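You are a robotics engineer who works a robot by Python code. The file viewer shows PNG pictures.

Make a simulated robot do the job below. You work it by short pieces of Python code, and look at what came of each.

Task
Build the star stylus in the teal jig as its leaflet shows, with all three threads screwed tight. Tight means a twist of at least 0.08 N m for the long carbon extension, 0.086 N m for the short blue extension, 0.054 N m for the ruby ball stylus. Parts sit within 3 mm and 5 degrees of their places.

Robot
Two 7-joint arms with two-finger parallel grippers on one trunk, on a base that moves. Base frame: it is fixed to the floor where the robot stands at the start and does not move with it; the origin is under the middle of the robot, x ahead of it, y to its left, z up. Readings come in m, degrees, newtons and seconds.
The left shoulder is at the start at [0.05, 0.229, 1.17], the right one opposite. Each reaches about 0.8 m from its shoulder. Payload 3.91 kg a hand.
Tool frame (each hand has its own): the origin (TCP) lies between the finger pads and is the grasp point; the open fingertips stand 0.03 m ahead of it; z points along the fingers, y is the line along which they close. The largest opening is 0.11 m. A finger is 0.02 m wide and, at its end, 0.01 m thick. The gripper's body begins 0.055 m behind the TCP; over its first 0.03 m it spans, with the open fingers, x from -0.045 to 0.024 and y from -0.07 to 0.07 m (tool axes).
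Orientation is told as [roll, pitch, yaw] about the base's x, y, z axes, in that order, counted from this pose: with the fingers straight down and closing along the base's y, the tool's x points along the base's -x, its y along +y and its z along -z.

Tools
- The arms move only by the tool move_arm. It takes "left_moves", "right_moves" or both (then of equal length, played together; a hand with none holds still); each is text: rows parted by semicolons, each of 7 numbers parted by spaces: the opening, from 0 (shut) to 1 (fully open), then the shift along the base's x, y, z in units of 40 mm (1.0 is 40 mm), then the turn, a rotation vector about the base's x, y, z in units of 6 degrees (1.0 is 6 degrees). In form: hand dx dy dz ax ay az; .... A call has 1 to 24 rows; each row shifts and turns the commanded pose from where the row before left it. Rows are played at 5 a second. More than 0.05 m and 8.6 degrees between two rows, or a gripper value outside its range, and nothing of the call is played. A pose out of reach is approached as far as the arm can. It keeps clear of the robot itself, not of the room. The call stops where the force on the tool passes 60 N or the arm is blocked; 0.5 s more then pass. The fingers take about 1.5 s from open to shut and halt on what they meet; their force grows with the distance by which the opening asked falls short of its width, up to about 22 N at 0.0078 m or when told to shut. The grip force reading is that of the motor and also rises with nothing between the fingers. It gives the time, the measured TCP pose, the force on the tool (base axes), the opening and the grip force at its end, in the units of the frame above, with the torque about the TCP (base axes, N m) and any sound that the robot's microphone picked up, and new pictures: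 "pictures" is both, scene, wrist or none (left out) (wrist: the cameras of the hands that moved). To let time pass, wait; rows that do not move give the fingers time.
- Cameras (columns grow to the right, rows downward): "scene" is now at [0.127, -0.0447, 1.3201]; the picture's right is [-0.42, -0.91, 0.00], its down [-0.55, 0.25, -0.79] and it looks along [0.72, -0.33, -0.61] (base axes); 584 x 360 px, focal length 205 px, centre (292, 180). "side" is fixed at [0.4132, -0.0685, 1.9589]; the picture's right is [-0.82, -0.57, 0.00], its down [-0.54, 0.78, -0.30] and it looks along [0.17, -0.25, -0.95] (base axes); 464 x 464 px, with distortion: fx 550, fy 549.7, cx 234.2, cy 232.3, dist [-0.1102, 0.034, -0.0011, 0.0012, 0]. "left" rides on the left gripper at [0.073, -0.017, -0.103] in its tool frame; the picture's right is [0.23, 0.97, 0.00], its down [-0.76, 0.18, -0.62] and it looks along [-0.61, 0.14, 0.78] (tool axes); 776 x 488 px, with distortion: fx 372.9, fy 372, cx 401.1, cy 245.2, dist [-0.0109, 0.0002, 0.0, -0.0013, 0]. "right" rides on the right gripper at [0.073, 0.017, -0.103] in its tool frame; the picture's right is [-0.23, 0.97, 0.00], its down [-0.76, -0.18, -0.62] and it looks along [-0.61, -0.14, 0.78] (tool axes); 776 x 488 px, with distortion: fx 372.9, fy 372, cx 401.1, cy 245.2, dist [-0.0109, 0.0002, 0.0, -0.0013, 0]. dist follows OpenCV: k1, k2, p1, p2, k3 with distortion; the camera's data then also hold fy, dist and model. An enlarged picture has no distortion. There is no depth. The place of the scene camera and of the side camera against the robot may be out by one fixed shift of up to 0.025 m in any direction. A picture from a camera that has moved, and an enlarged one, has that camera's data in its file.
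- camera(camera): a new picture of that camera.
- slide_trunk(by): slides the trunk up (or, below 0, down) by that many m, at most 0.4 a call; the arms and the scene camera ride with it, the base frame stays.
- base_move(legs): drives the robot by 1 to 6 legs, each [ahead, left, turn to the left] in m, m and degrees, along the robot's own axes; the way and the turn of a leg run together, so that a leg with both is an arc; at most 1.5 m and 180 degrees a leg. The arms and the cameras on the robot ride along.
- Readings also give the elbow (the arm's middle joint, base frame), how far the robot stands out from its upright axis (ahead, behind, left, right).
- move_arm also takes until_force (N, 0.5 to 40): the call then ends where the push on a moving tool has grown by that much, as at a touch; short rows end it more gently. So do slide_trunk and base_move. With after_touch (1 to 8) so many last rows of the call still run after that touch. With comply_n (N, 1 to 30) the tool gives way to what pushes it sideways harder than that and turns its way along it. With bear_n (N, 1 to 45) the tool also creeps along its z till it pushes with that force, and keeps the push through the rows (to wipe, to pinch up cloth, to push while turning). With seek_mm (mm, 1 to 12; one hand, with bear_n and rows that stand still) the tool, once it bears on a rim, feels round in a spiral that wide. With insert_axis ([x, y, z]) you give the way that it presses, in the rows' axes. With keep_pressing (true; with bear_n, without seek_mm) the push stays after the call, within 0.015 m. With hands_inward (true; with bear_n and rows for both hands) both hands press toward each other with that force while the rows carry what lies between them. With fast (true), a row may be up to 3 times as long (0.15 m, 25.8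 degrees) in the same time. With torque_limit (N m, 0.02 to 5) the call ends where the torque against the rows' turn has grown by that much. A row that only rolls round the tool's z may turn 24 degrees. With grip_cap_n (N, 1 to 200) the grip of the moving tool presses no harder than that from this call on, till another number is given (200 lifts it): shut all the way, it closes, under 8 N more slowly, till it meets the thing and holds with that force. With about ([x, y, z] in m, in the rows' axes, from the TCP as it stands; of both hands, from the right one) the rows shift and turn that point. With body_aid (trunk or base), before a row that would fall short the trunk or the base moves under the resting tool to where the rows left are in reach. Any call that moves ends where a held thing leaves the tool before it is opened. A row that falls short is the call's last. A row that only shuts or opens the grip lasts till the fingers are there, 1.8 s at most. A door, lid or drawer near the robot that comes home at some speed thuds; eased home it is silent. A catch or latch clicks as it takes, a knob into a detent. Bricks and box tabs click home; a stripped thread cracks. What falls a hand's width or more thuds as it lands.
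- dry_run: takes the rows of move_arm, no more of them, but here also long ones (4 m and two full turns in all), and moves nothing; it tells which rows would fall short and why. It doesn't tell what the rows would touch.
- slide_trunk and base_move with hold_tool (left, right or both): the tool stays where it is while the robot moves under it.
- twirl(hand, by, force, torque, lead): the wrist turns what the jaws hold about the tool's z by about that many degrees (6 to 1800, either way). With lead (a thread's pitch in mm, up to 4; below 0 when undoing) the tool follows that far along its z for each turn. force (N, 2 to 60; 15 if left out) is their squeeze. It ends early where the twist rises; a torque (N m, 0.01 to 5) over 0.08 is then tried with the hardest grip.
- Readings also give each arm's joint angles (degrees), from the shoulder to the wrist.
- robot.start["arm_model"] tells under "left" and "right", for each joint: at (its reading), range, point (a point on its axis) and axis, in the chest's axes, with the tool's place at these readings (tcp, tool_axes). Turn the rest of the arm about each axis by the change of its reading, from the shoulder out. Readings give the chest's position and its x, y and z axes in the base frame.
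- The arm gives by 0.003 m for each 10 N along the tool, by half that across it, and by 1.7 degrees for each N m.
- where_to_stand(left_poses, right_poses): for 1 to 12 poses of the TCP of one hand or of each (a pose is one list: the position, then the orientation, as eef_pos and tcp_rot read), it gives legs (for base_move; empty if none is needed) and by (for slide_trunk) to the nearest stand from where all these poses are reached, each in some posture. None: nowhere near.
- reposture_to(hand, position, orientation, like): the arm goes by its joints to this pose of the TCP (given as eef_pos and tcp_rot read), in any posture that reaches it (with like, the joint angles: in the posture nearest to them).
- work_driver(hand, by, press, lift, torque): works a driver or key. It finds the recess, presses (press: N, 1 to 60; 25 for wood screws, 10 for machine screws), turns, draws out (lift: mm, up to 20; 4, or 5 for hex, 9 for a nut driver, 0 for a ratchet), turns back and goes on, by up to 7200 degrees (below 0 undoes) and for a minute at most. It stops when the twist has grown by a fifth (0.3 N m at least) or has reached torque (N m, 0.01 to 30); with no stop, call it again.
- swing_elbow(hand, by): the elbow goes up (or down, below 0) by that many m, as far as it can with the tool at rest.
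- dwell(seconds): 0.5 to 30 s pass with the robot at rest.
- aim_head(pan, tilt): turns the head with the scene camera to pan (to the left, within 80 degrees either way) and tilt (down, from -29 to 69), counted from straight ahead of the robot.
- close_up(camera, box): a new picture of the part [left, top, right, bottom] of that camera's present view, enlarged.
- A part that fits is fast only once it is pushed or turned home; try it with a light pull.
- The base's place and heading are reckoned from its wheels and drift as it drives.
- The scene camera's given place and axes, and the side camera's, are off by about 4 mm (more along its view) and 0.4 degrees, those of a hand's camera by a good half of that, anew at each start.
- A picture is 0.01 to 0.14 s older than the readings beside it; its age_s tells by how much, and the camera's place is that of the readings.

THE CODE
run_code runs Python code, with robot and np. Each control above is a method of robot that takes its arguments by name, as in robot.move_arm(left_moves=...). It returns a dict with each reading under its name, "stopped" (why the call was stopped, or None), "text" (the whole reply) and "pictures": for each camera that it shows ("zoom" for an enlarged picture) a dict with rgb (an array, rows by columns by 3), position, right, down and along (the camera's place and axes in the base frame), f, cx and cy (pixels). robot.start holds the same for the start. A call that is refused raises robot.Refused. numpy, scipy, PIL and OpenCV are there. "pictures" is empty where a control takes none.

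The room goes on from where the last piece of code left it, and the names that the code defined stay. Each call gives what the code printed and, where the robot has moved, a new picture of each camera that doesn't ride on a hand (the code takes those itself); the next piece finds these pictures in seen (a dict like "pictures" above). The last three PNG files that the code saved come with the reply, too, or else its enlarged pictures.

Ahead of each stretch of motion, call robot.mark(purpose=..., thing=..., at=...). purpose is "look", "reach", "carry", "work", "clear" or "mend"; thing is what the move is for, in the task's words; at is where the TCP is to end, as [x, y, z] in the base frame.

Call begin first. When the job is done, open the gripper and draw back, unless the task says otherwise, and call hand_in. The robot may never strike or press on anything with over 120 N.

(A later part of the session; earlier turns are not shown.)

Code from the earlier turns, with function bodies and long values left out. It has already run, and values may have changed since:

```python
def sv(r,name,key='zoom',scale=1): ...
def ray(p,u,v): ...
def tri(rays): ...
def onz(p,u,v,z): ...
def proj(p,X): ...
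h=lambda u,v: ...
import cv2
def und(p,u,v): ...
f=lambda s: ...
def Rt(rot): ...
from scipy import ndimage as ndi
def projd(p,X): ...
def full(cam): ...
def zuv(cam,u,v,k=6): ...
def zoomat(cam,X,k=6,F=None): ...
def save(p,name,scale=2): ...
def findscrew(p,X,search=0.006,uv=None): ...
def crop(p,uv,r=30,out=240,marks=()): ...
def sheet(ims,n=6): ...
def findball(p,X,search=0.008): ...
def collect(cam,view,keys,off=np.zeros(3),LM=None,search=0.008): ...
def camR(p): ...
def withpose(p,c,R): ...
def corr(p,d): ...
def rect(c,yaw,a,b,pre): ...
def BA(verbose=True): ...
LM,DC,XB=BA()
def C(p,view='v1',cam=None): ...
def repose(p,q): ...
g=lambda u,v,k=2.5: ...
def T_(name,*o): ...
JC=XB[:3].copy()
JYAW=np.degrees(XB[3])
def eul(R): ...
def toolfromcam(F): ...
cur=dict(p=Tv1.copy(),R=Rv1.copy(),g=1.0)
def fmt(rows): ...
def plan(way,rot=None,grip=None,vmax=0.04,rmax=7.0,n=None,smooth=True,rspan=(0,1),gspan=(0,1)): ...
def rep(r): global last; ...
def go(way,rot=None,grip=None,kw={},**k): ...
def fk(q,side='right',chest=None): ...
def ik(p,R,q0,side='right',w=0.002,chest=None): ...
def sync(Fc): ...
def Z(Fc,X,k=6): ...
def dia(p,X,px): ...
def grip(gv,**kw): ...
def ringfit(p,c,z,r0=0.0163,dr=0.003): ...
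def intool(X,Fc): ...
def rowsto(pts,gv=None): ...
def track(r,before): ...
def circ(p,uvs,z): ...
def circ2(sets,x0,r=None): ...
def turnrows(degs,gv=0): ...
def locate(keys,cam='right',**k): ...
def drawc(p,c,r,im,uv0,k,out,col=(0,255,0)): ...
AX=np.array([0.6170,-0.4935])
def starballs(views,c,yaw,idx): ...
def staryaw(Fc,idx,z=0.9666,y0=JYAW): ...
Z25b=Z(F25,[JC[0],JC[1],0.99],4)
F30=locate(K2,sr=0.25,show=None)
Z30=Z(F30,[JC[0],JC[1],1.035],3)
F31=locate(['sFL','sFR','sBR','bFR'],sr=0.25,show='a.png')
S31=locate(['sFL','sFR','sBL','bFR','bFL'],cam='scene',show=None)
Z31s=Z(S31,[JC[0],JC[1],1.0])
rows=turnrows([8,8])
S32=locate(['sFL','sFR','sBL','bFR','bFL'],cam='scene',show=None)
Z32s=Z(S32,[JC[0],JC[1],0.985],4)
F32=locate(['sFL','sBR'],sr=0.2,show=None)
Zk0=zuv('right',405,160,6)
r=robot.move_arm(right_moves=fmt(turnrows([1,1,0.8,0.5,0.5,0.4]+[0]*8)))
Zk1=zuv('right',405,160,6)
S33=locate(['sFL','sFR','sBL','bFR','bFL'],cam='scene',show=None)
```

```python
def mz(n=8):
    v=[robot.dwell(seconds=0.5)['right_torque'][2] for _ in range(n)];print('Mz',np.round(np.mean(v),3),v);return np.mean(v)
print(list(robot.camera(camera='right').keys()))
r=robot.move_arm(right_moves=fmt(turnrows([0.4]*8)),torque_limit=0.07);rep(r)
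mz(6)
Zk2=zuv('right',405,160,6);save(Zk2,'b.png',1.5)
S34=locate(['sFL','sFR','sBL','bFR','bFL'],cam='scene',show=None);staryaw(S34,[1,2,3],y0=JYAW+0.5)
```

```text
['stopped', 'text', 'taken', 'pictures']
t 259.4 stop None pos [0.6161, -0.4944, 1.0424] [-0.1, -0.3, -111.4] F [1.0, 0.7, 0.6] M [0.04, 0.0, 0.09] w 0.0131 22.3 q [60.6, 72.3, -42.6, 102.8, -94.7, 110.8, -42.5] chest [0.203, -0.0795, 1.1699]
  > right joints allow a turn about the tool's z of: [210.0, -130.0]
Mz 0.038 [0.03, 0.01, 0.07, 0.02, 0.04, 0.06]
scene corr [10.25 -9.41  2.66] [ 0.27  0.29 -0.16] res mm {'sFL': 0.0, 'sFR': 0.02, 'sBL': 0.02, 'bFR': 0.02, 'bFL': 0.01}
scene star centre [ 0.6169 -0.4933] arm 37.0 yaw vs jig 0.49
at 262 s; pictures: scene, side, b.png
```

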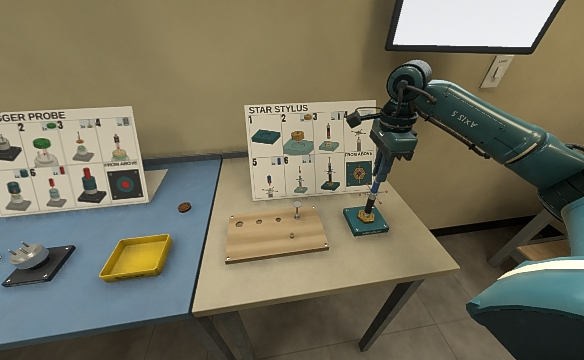

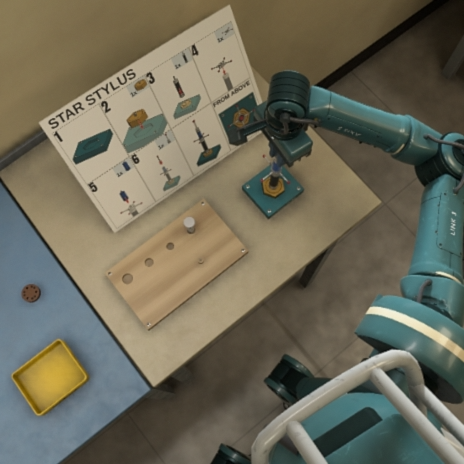

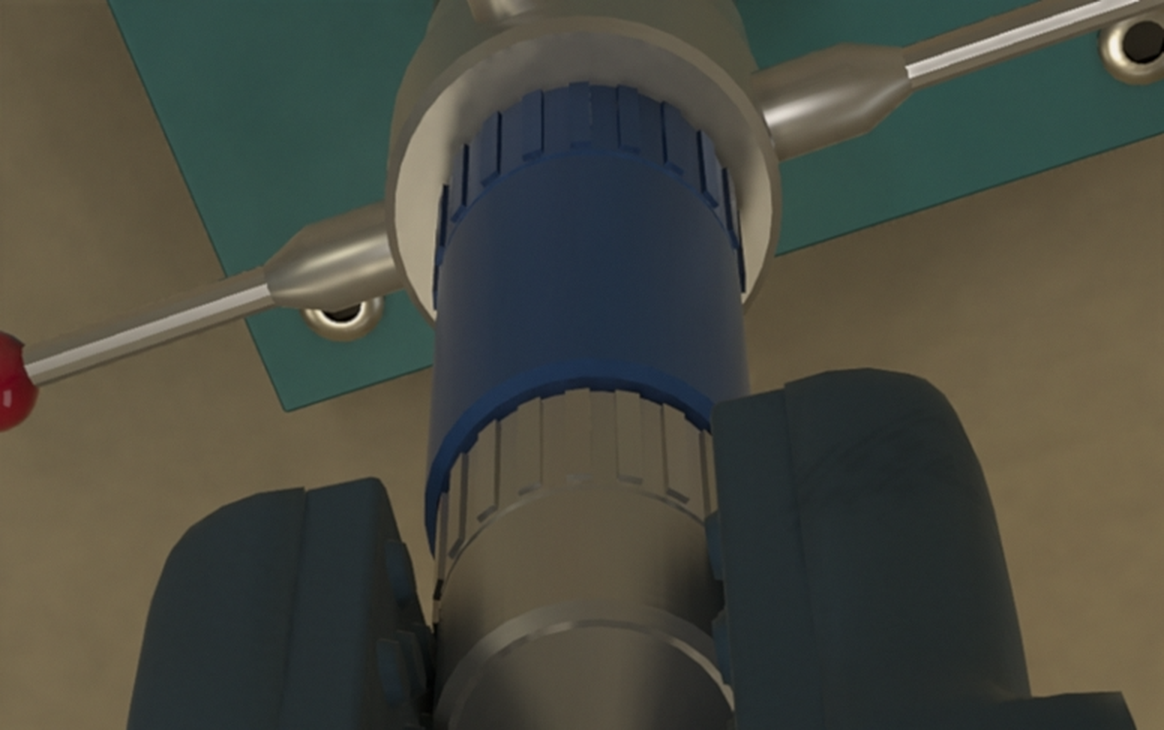

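```python
r=robot.move_arm(right_moves=fmt(turnrows([0.8]*8)),torque_limit=0.035);rep(r)
mz(6)
Zk3=zuv('right',405,160,6);save(Zk3,'b.png',1.5)
S35=locate(['sFL','sFR','sBL','bFR','bFL'],cam='scene',show=None);staryaw(S35,[1,2,3],y0=JYAW+0.5)
def prof(p,y0,y1):
    a=p['rgb'].astype(float).sum(2)[int(y0/1.5):int(y1/1.5),int(515/1.5):int(665/1.5)].mean(0);a=a-ndi.gaussian_filter1d(a,3);return np.minimum(a,0)
def shift(a,b):
    x=np.arange(len(a));ss=np.arange(-16,8,.1);return ss[np.argmax([(np.interp(x+s,x,b)*a).sum() for s in ss])]
for n,p in (('1',Zk1),('2',Zk2),('3',Zk3)):
    print(n,'blue',np.degrees(shift(prof(Zk0,100,140),prof(p,100,140))*1.5/157).round(2),'ruby',np.degrees(shift(prof(Zk0,410,465),prof(p,410,465))*1.5/163).round(2))
```

```text
t 263.3 stop stopped in row 2 (right hand): the torque grew by the amount asked; the commanded pose is now the measured one pos [0.6162, -0.4944, 1.0424] [-0.1, -0.5, -112.2] F [-0.2, 0.1, 0.0] M [0.01, 0.0, 0.01] w 0.013 22.2 q [60.6, 72.3, -42.6, 102.7, -94.7, 110.8, -41.7] chest [0.203, -0.0795, 1.1699]
  > right joints allow a turn about the tool's z of: [210.0, -130.0]
  > stopped in row 2 (right hand): the torque grew by the amount asked; the commanded pose is now the measured one
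Mz -0.012 [-0.01, -0.02, -0.02, 0.0, 0.0, -0.02]
scene corr [10.23 -9.42  2.66] [ 0.27  0.29 -0.16] res mm {'sFL': 0.01, 'sFR': 0.02, 'sBL': 0.01, 'bFR': 0.01, 'bFL': 0.01}
scene star centre [ 0.6169 -0.4933] arm 37.08 yaw vs jig 0.94
1 blue -0.55 ruby -1.05
2 blue -2.19 ruby -2.64
3 blue -3.28 ruby -3.69
at 266 s; pictures: scene, side, b.png
```

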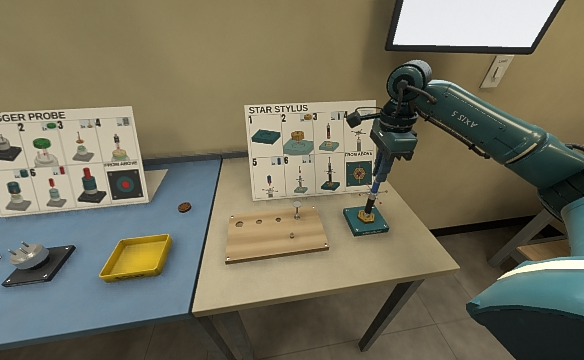

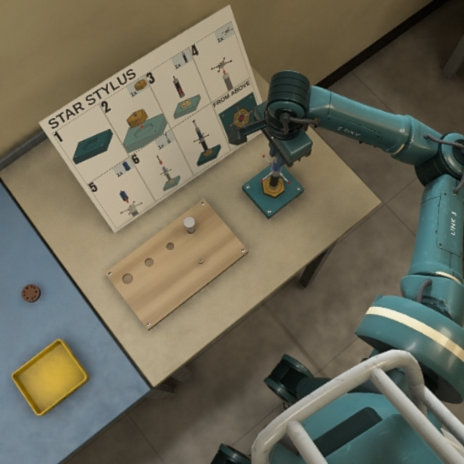

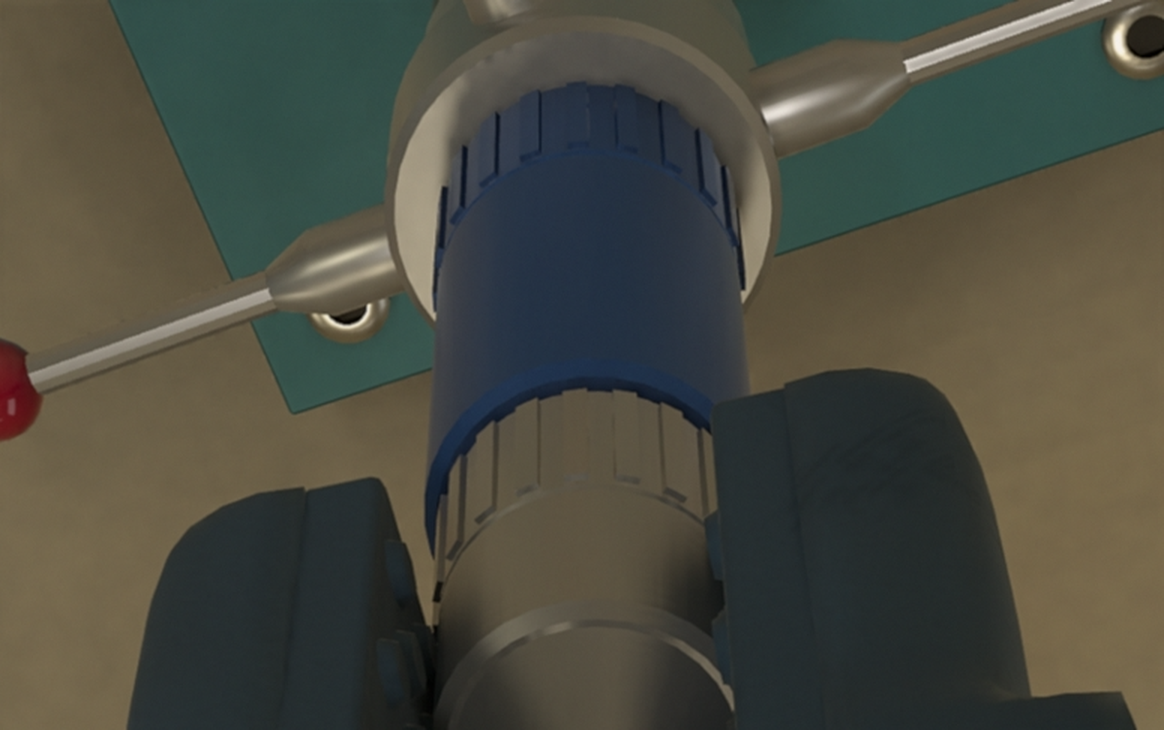

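```python
def edge(p,y0,y1,x0,x1,ch):
    c=p['rgb'].astype(float)[int(y0/1.5):int(y1/1.5),int(x0/1.5):int(x1/1.5)].mean(0)
    a=np.abs(np.gradient(c[:,ch]));a=np.clip(a-0.3*a.max(),0,None);return ((a*np.arange(len(a))).sum()/a.sum()+int(x0/1.5))*1.5
def armline(p,x0,x1,y0,y1):
    c=p['rgb'].astype(float).min(2);P=[]
    for x in range(int(x0/1.5),int(x1/1.5)):
        col=c[int(y0/1.5):int(y1/1.5),x];w=np.clip(col-0.75*col.max(),0,None);P.append((x*1.5,((w*np.arange(len(w))).sum()/w.sum()+int(y0/1.5))*1.5))
    return np.mean(P,0)
ref=None
for n,p in (('0',Zk0),('1',Zk1),('2',Zk2),('3',Zk3)):
    cx=(edge(p,262,292,420,450,0)+edge(p,255,285,730,760,0))/2
    A=armline(p,60,160,280,400);B=armline(p,930,1000,10,110)
    q=repose(p,F32);d=onz(q,*g(*B,1.5),0.9675)-onz(q,*g(*A,1.5),0.9675);ang=np.degrees(np.arctan2(d[1],d[0]))
    ref=ref or (cx,ang)
    sb=shift(prof(Zk0,100,140),prof(p,100,140))*1.5;sr=shift(prof(Zk0,410,465),prof(p,410,465))*1.5
    print(n,'dx',round(cx-ref[0],2),'star',round(ang-ref[1],2),'blue',np.degrees((sb-cx+ref[0])/153).round(2),'ruby',np.degrees((sr-cx+ref[0])/160).round(2))
ims=[cv2.resize(p['rgb'][40:130,310:480],None,fx=7,fy=2.5,interpolation=cv2.INTER_CUBIC) for p in (Zk0,Zk1,Zk2,Zk3)]
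save(np.clip(np.vstack(ims)*2.0,0,255).astype(np.uint8),'a.png',1)
```

```text
0 dx 0.0 star 0.0 blue -0.0 ruby -0.0
1 dx -1.11 star 0.07 blue -0.15 ruby -0.68
2 dx -0.29 star 3.04 blue -2.14 ruby -2.58
3 dx -0.51 star 3.99 blue -3.18 ruby -3.58
at 266 s; pictures: a.png
```

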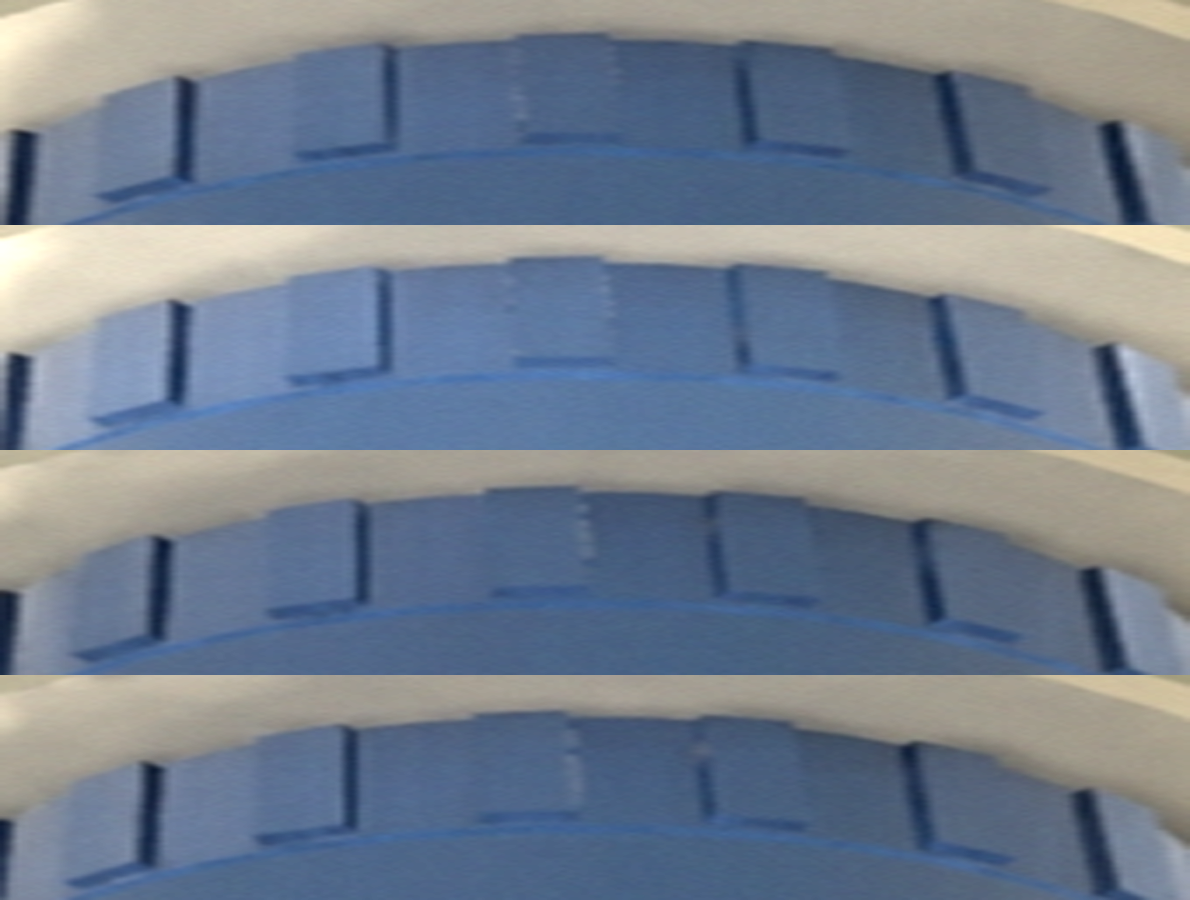

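```python
def unwrap(p,c,r,z0,z1,span=45,a0=None):
    d=(p['position'][:2]-c);a0=np.degrees(np.arctan2(d[1],d[0])) if a0 is None else a0
    A=np.radians(a0+np.arange(-span,span,0.075));Zs=np.linspace(z0,z1,110)
    X=np.stack([c[0]+r*np.cos(A)[None]+0*Zs[:,None],c[1]+r*np.sin(A)[None]+0*Zs[:,None],Zs[:,None]+0*A[None]],-1)
    uv=proj(p,X.reshape(-1,3)).reshape(X.shape[0],X.shape[1],2).astype(np.float32)
    im=cv2.remap(p['rgb'],uv[...,0],uv[...,1],cv2.INTER_CUBIC).astype(float);im=np.clip(im*130/np.median(im.max(2)),0,255).astype(np.uint8)
    for k in range(-2,3): x=int((span+18*k)/0.075);im[:12,x]=(255,255,0)
    return im
def axis_from_sil(p,z,r,c0):
    d=np.r_[(c0-p['position'][:2]),0];d/=np.linalg.norm(d);n=np.array([-d[1],d[0],0]);e=[]
    for sg in (-1,1):
        t=sg*r+np.arange(-.0012,.0012,.00001);uv=proj(p,np.r_[c0,z]+t[:,None]*n);v=np.abs(ndi.gaussian_filter1d(ndi.map_coordinates(p['rgb'][...,0].astype(float),uv[:,::-1].T,order=1),4,order=1));e.append(t[v.argmax()])
    return c0+np.mean(e)*n[:2],e
F35=locate(['sFL','sBR'],sr=0.2,show=None);staryaw(F35,[0,1,2],y0=JYAW+1)
ims=[]
for p,sy in ((Z25b,3.85),(Z30,3.18),(repose(Zk0,F32),4.62),(repose(Zk3,F35),0.94)):
    c,e=axis_from_sil(p,0.990,0.008,np.array([0.6169,-0.4934]));d=p['position'][:2]-c;a=np.degrees(np.arctan2(d[1],d[0]));s0=JYAW+sy;a0=s0+18*round((a-s0)/18);print(c,e,a,a0)
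    ims.append(unwrap(p,c,0.0082,0.9715,0.9825,a0=a0))
save(np.vstack(ims),'a.png',1)
Z35=Z(F35,[JC[0],JC[1],0.8815],5);save(Z35,'b.png',1.5)
```

```text
right corr [ 0.53  3.51 -0.3 ] [ 0.11 -0.04 -0.11] res mm {'sFL': 0.01, 'sBR': 0.01}
tool [ 0.6167 -0.4936  1.0452] [  -0.09   -0.3  -112.21] | planned [ 0.6169 -0.4929  1.0474] [0. 0. 8.] | read [0.6162, -0.4944, 1.0424] [-0.1, -0.5, -112.2]
right star centre [ 0.6167 -0.4932] arm 37.08 yaw vs jig 1.02
[ 0.6169 -0.4937] [np.float64(-0.007789999999999997), np.float64(0.008310000000000005)] 5.348938332913475 5.985334627001373
[ 0.6169 -0.493 ] [np.float64(-0.007569999999999996), np.float64(0.008450000000000004)] 176.23600301587234 167.31533462700136
[ 0.6172 -0.4935] [np.float64(-0.007719999999999996), np.float64(0.008310000000000005)] 63.840950531473844 60.755334627001375
[ 0.6168 -0.4933] [np.float64(-0.008369999999999997), np.float64(0.008040000000000004)] 55.9377828752275 57.075334627001375
at 266 s; pictures: a.png, b.png
```

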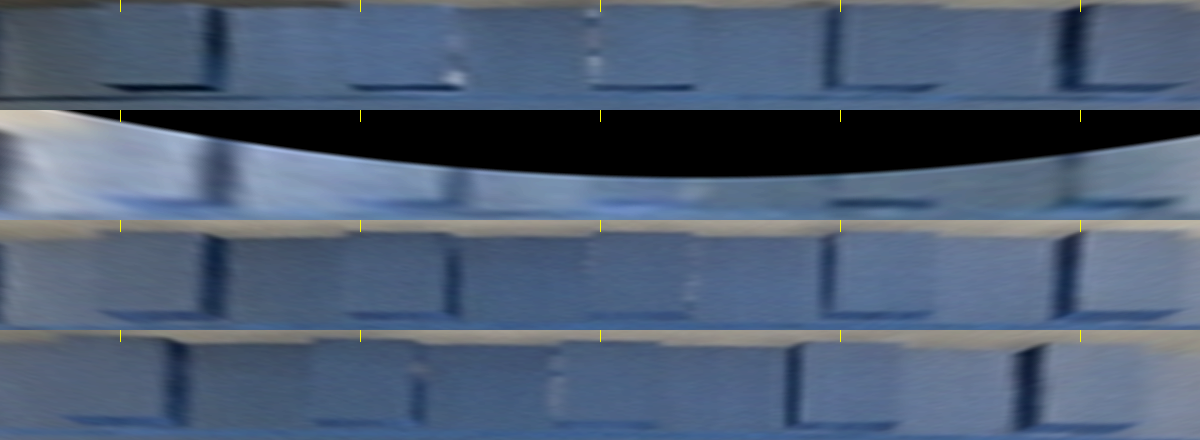

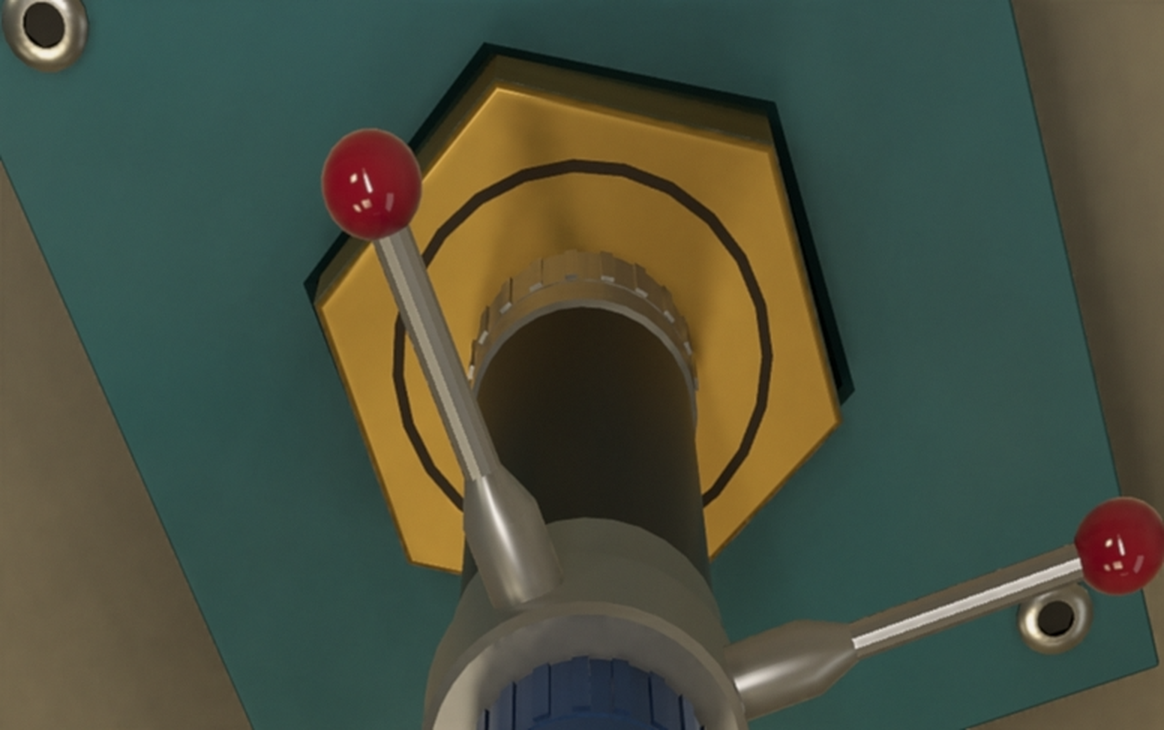

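```python
a=onz(Z35,*g(321,310,1.5),0.8815);b=onz(Z35,*g(837,422,1.5),0.8815);d=a-b;print('hex yaw vs jig',(np.degrees(np.arctan2(d[1],d[0]))-90-JYAW+30)%60-30,(a+b)/2)
sync(F35);cur['g']=0.6
way=[[cur['p'][0],cur['p'][1],1.09],[cur['p'][0],cur['p'][1],1.128],[0.51,-0.45,1.13]]
rows,new,X=plan(way,[0,0,-80],0.6,rspan=(0.3,1),vmax=0.028);print(X);d=robot.dry_run(right_moves=fmt(rows))['text'];print(d)
if d.startswith('every'):
    robot.mark(purpose='clear',thing='finished star stylus',at=[0.51,-0.45,1.13])
    grip(0.6)
    r=go(way,[0,0,-80],0.6,rspan=(0.3,1),vmax=0.028)
    S36=locate(['sFL','sFR','sBL','bFR','bFL'],cam='scene',show=None);Z36s=Z(S36,[JC[0],JC[1],0.975],4);save(Z36s,'c.png',2.5)
    D36=locate(['sFL','sBL','bFR','bFL','bBR'],cam='side',show=None);Z36d=Z(D36,[JC[0],JC[1],0.96],4);save(Z36d,'b.png',2)
```

```text
hex yaw vs jig -1.2462690623279542 [ 0.617  -0.4935  0.8815]
[[ 0.6167 -0.4936  1.0452]
 [ 0.6167 -0.4936  1.0501]
 [ 0.6167 -0.4936  1.0649]
 [ 0.6167 -0.4936  1.0895]
 [ 0.6157 -0.4932  1.1139]
 [ 0.5964 -0.4853  1.1255]
 [ 0.5738 -0.4761  1.1282]
 [ 0.551  -0.4668  1.1292]
 [ 0.5282 -0.4575  1.1297]
 [ 0.5146 -0.4519  1.1299]
 [ 0.51   -0.45    1.13  ]]
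every row is in reach
t 267.5 stop None pos [0.6162, -0.4944, 1.0424] [-0.1, -0.5, -112.2] F [0.2, 0.1, -0.5] M [0.0, 0.0, -0.02] w 0.0658 0.0 q [60.6, 72.3, -42.6, 102.7, -94.7, 110.8, -41.7] chest [0.203, -0.0795, 1.1699]
  > right joints allow a turn about the tool's z of: [210.0, -130.0]
t 270.1 stop None pos [0.5101, -0.4505, 1.1273] [0.1, -0.2, -80.2] F [-0.7, 0.7, 0.5] M [0.01, -0.01, -0.03] w 0.0658 0.0 q [97.7, 85.2, -66.7, 122.9, -71.6, 115.3, -57.8] chest [0.2027, -0.08, 1.1691]
  > right joints allow a turn about the tool's z of: [230.0, -110.0]
scene corr [10.29 -9.29  2.6 ] [ 0.26  0.3  -0.17] res mm {'sFL': 0.03, 'sFR': 0.02, 'sBL': 0.02, 'bFR': 0.01, 'bFL': 0.01}
side corr [10.69 -5.38  2.44] [-0.2  -0.16  0.18] res mm {'sFL': 0.07, 'sBL': 0.01, 'bFR': 0.05, 'bFL': 0.04, 'bBR': 0.07}
at 270 s; pictures: scene, side, c.png, b.png
```

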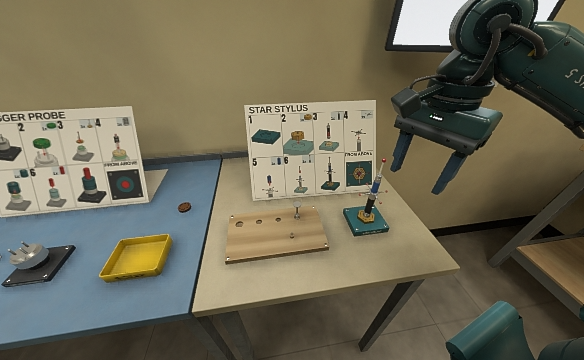

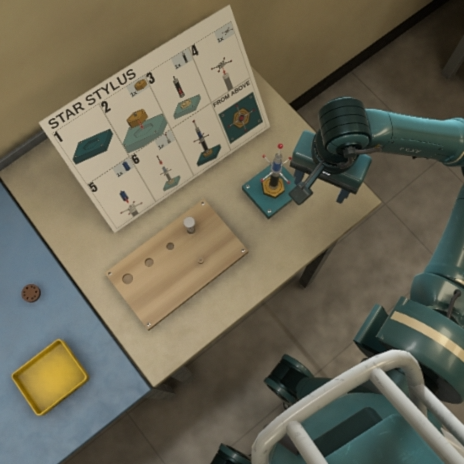

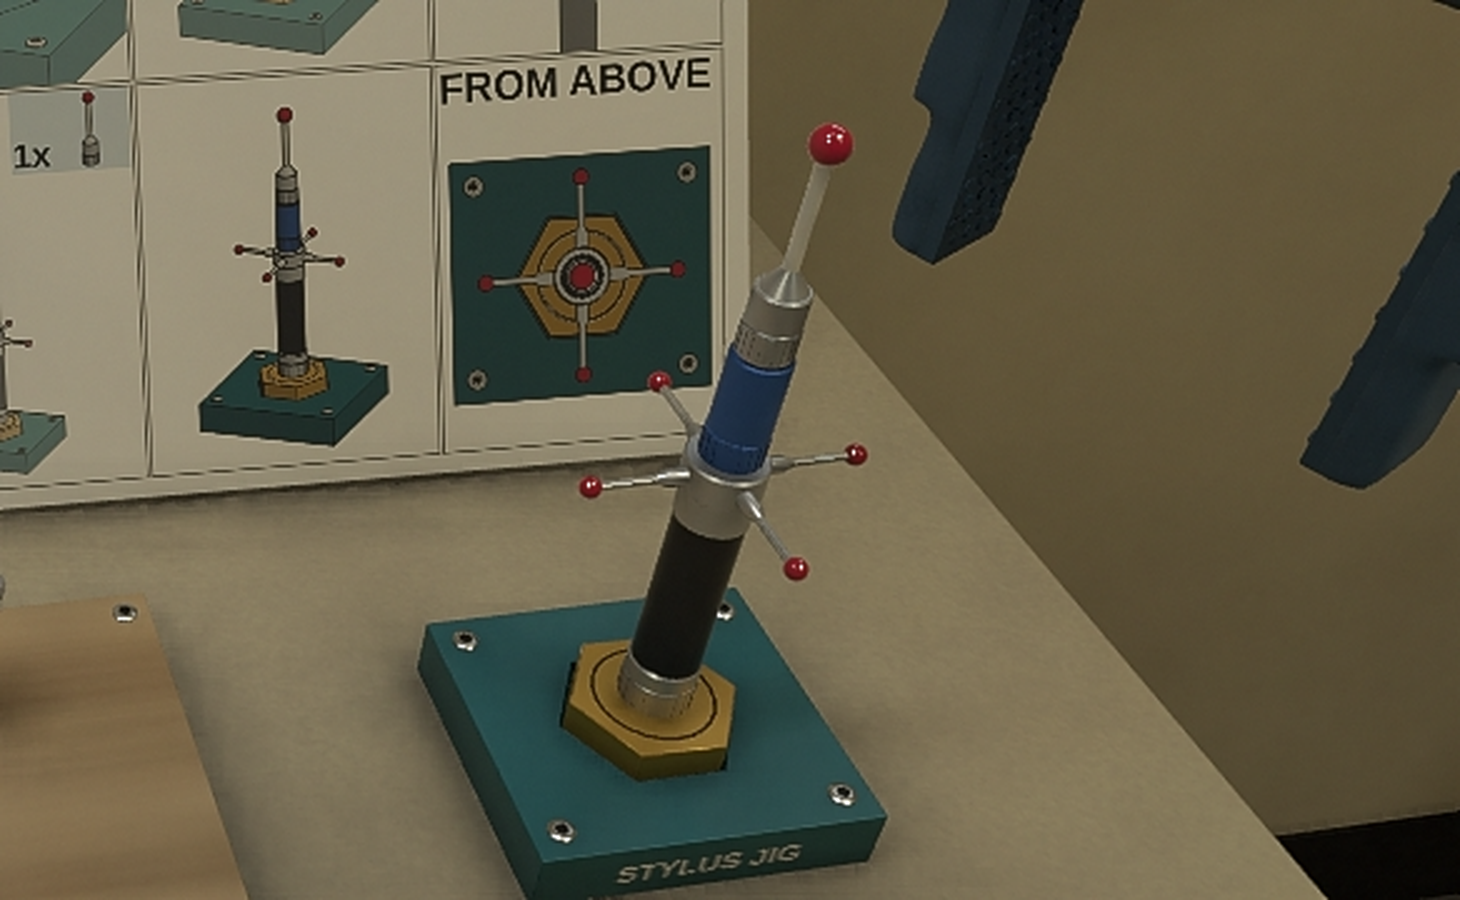

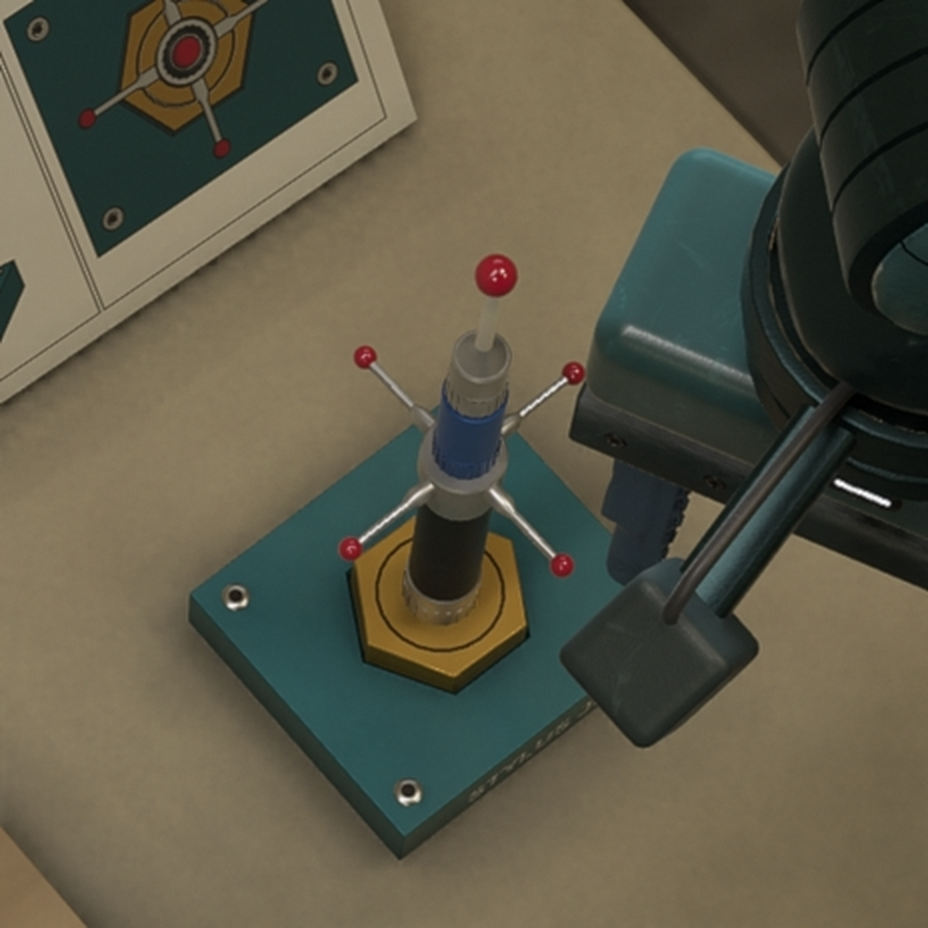

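```python
X=np.r_[AX,1.067];rays=[]
for Fc in (S36,D36):
    p=Z(Fc,X);rays.append(ray(p,*findball(p,X,0.003)))
print('ruby ball',*tri(rays),'jig axis',JC[:2],'expected z',0.8815+0.080+0.010+0.034+(LM['ruby'][2]-0.8613))
staryaw(S36,[1,2,3],y0=JYAW+1);staryaw(D36,[0,1,2,3],y0=JYAW+1)
B=starballs([S36,D36],np.r_[AX,0.9666],JYAW+1,[0,1,2,3])
print(ringfit(Z(S36,[JC[0],JC[1],0.8815]),JC,0.8815))
save(zuv('scene',315,205,2.8),'a.png',2)
```

```text
ruby ball [ 0.6164 -0.4931  1.0674] [2.5090919366343296e-06, 2.5090919365899896e-06] jig axis [ 0.617  -0.4935] expected z 1.0670513073707784
scene star centre [ 0.617  -0.4933] arm 37.15 yaw vs jig 0.98
side star centre [ 0.6167 -0.493 ] arm 37.03 yaw vs jig 0.96
0 [ 0.6525 -0.5022  0.9672] [0.05 0.05]
1 [ 0.6261 -0.457   0.9671] [0.02 0.02]
2 [ 0.581  -0.4834  0.9669] [0.04 0.04]
3 [ 0.607  -0.5285  0.9673] [0.02 0.02]
(array([ 0.617 , -0.4935,  0.8815]), np.float64(0.016884688447458336), np.float64(0.04828755794673324))
at 270 s; pictures: a.png
```

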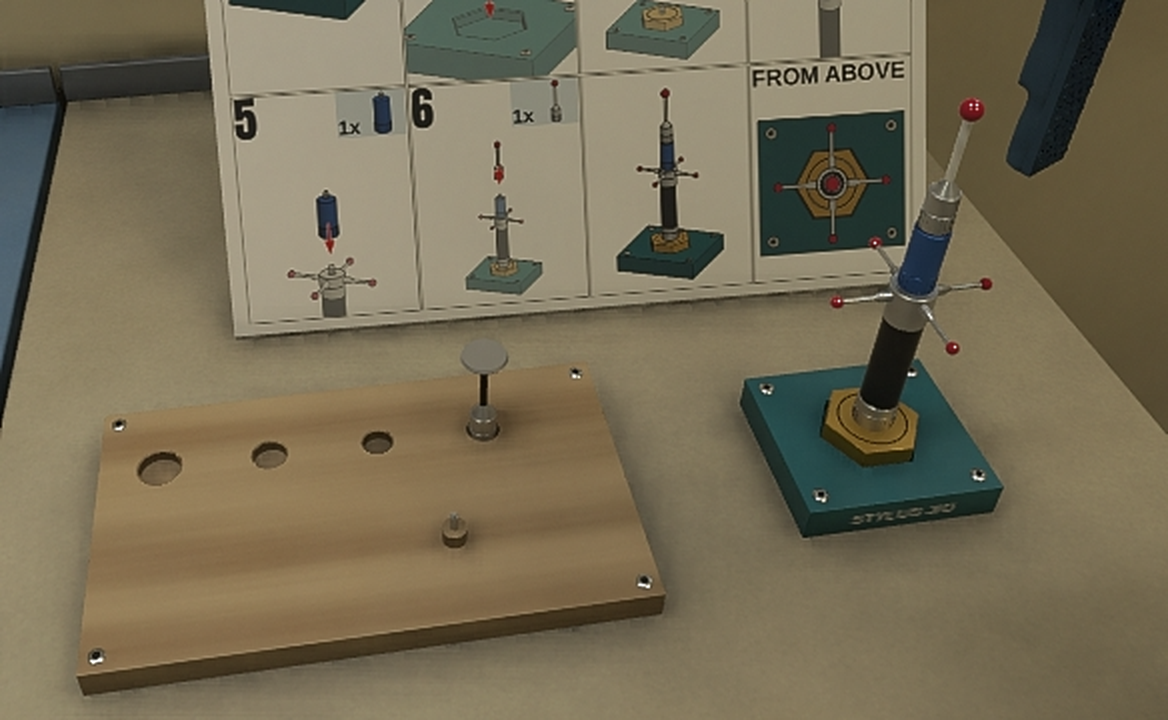

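Request:
hand_in()

```text
Handed in.
```

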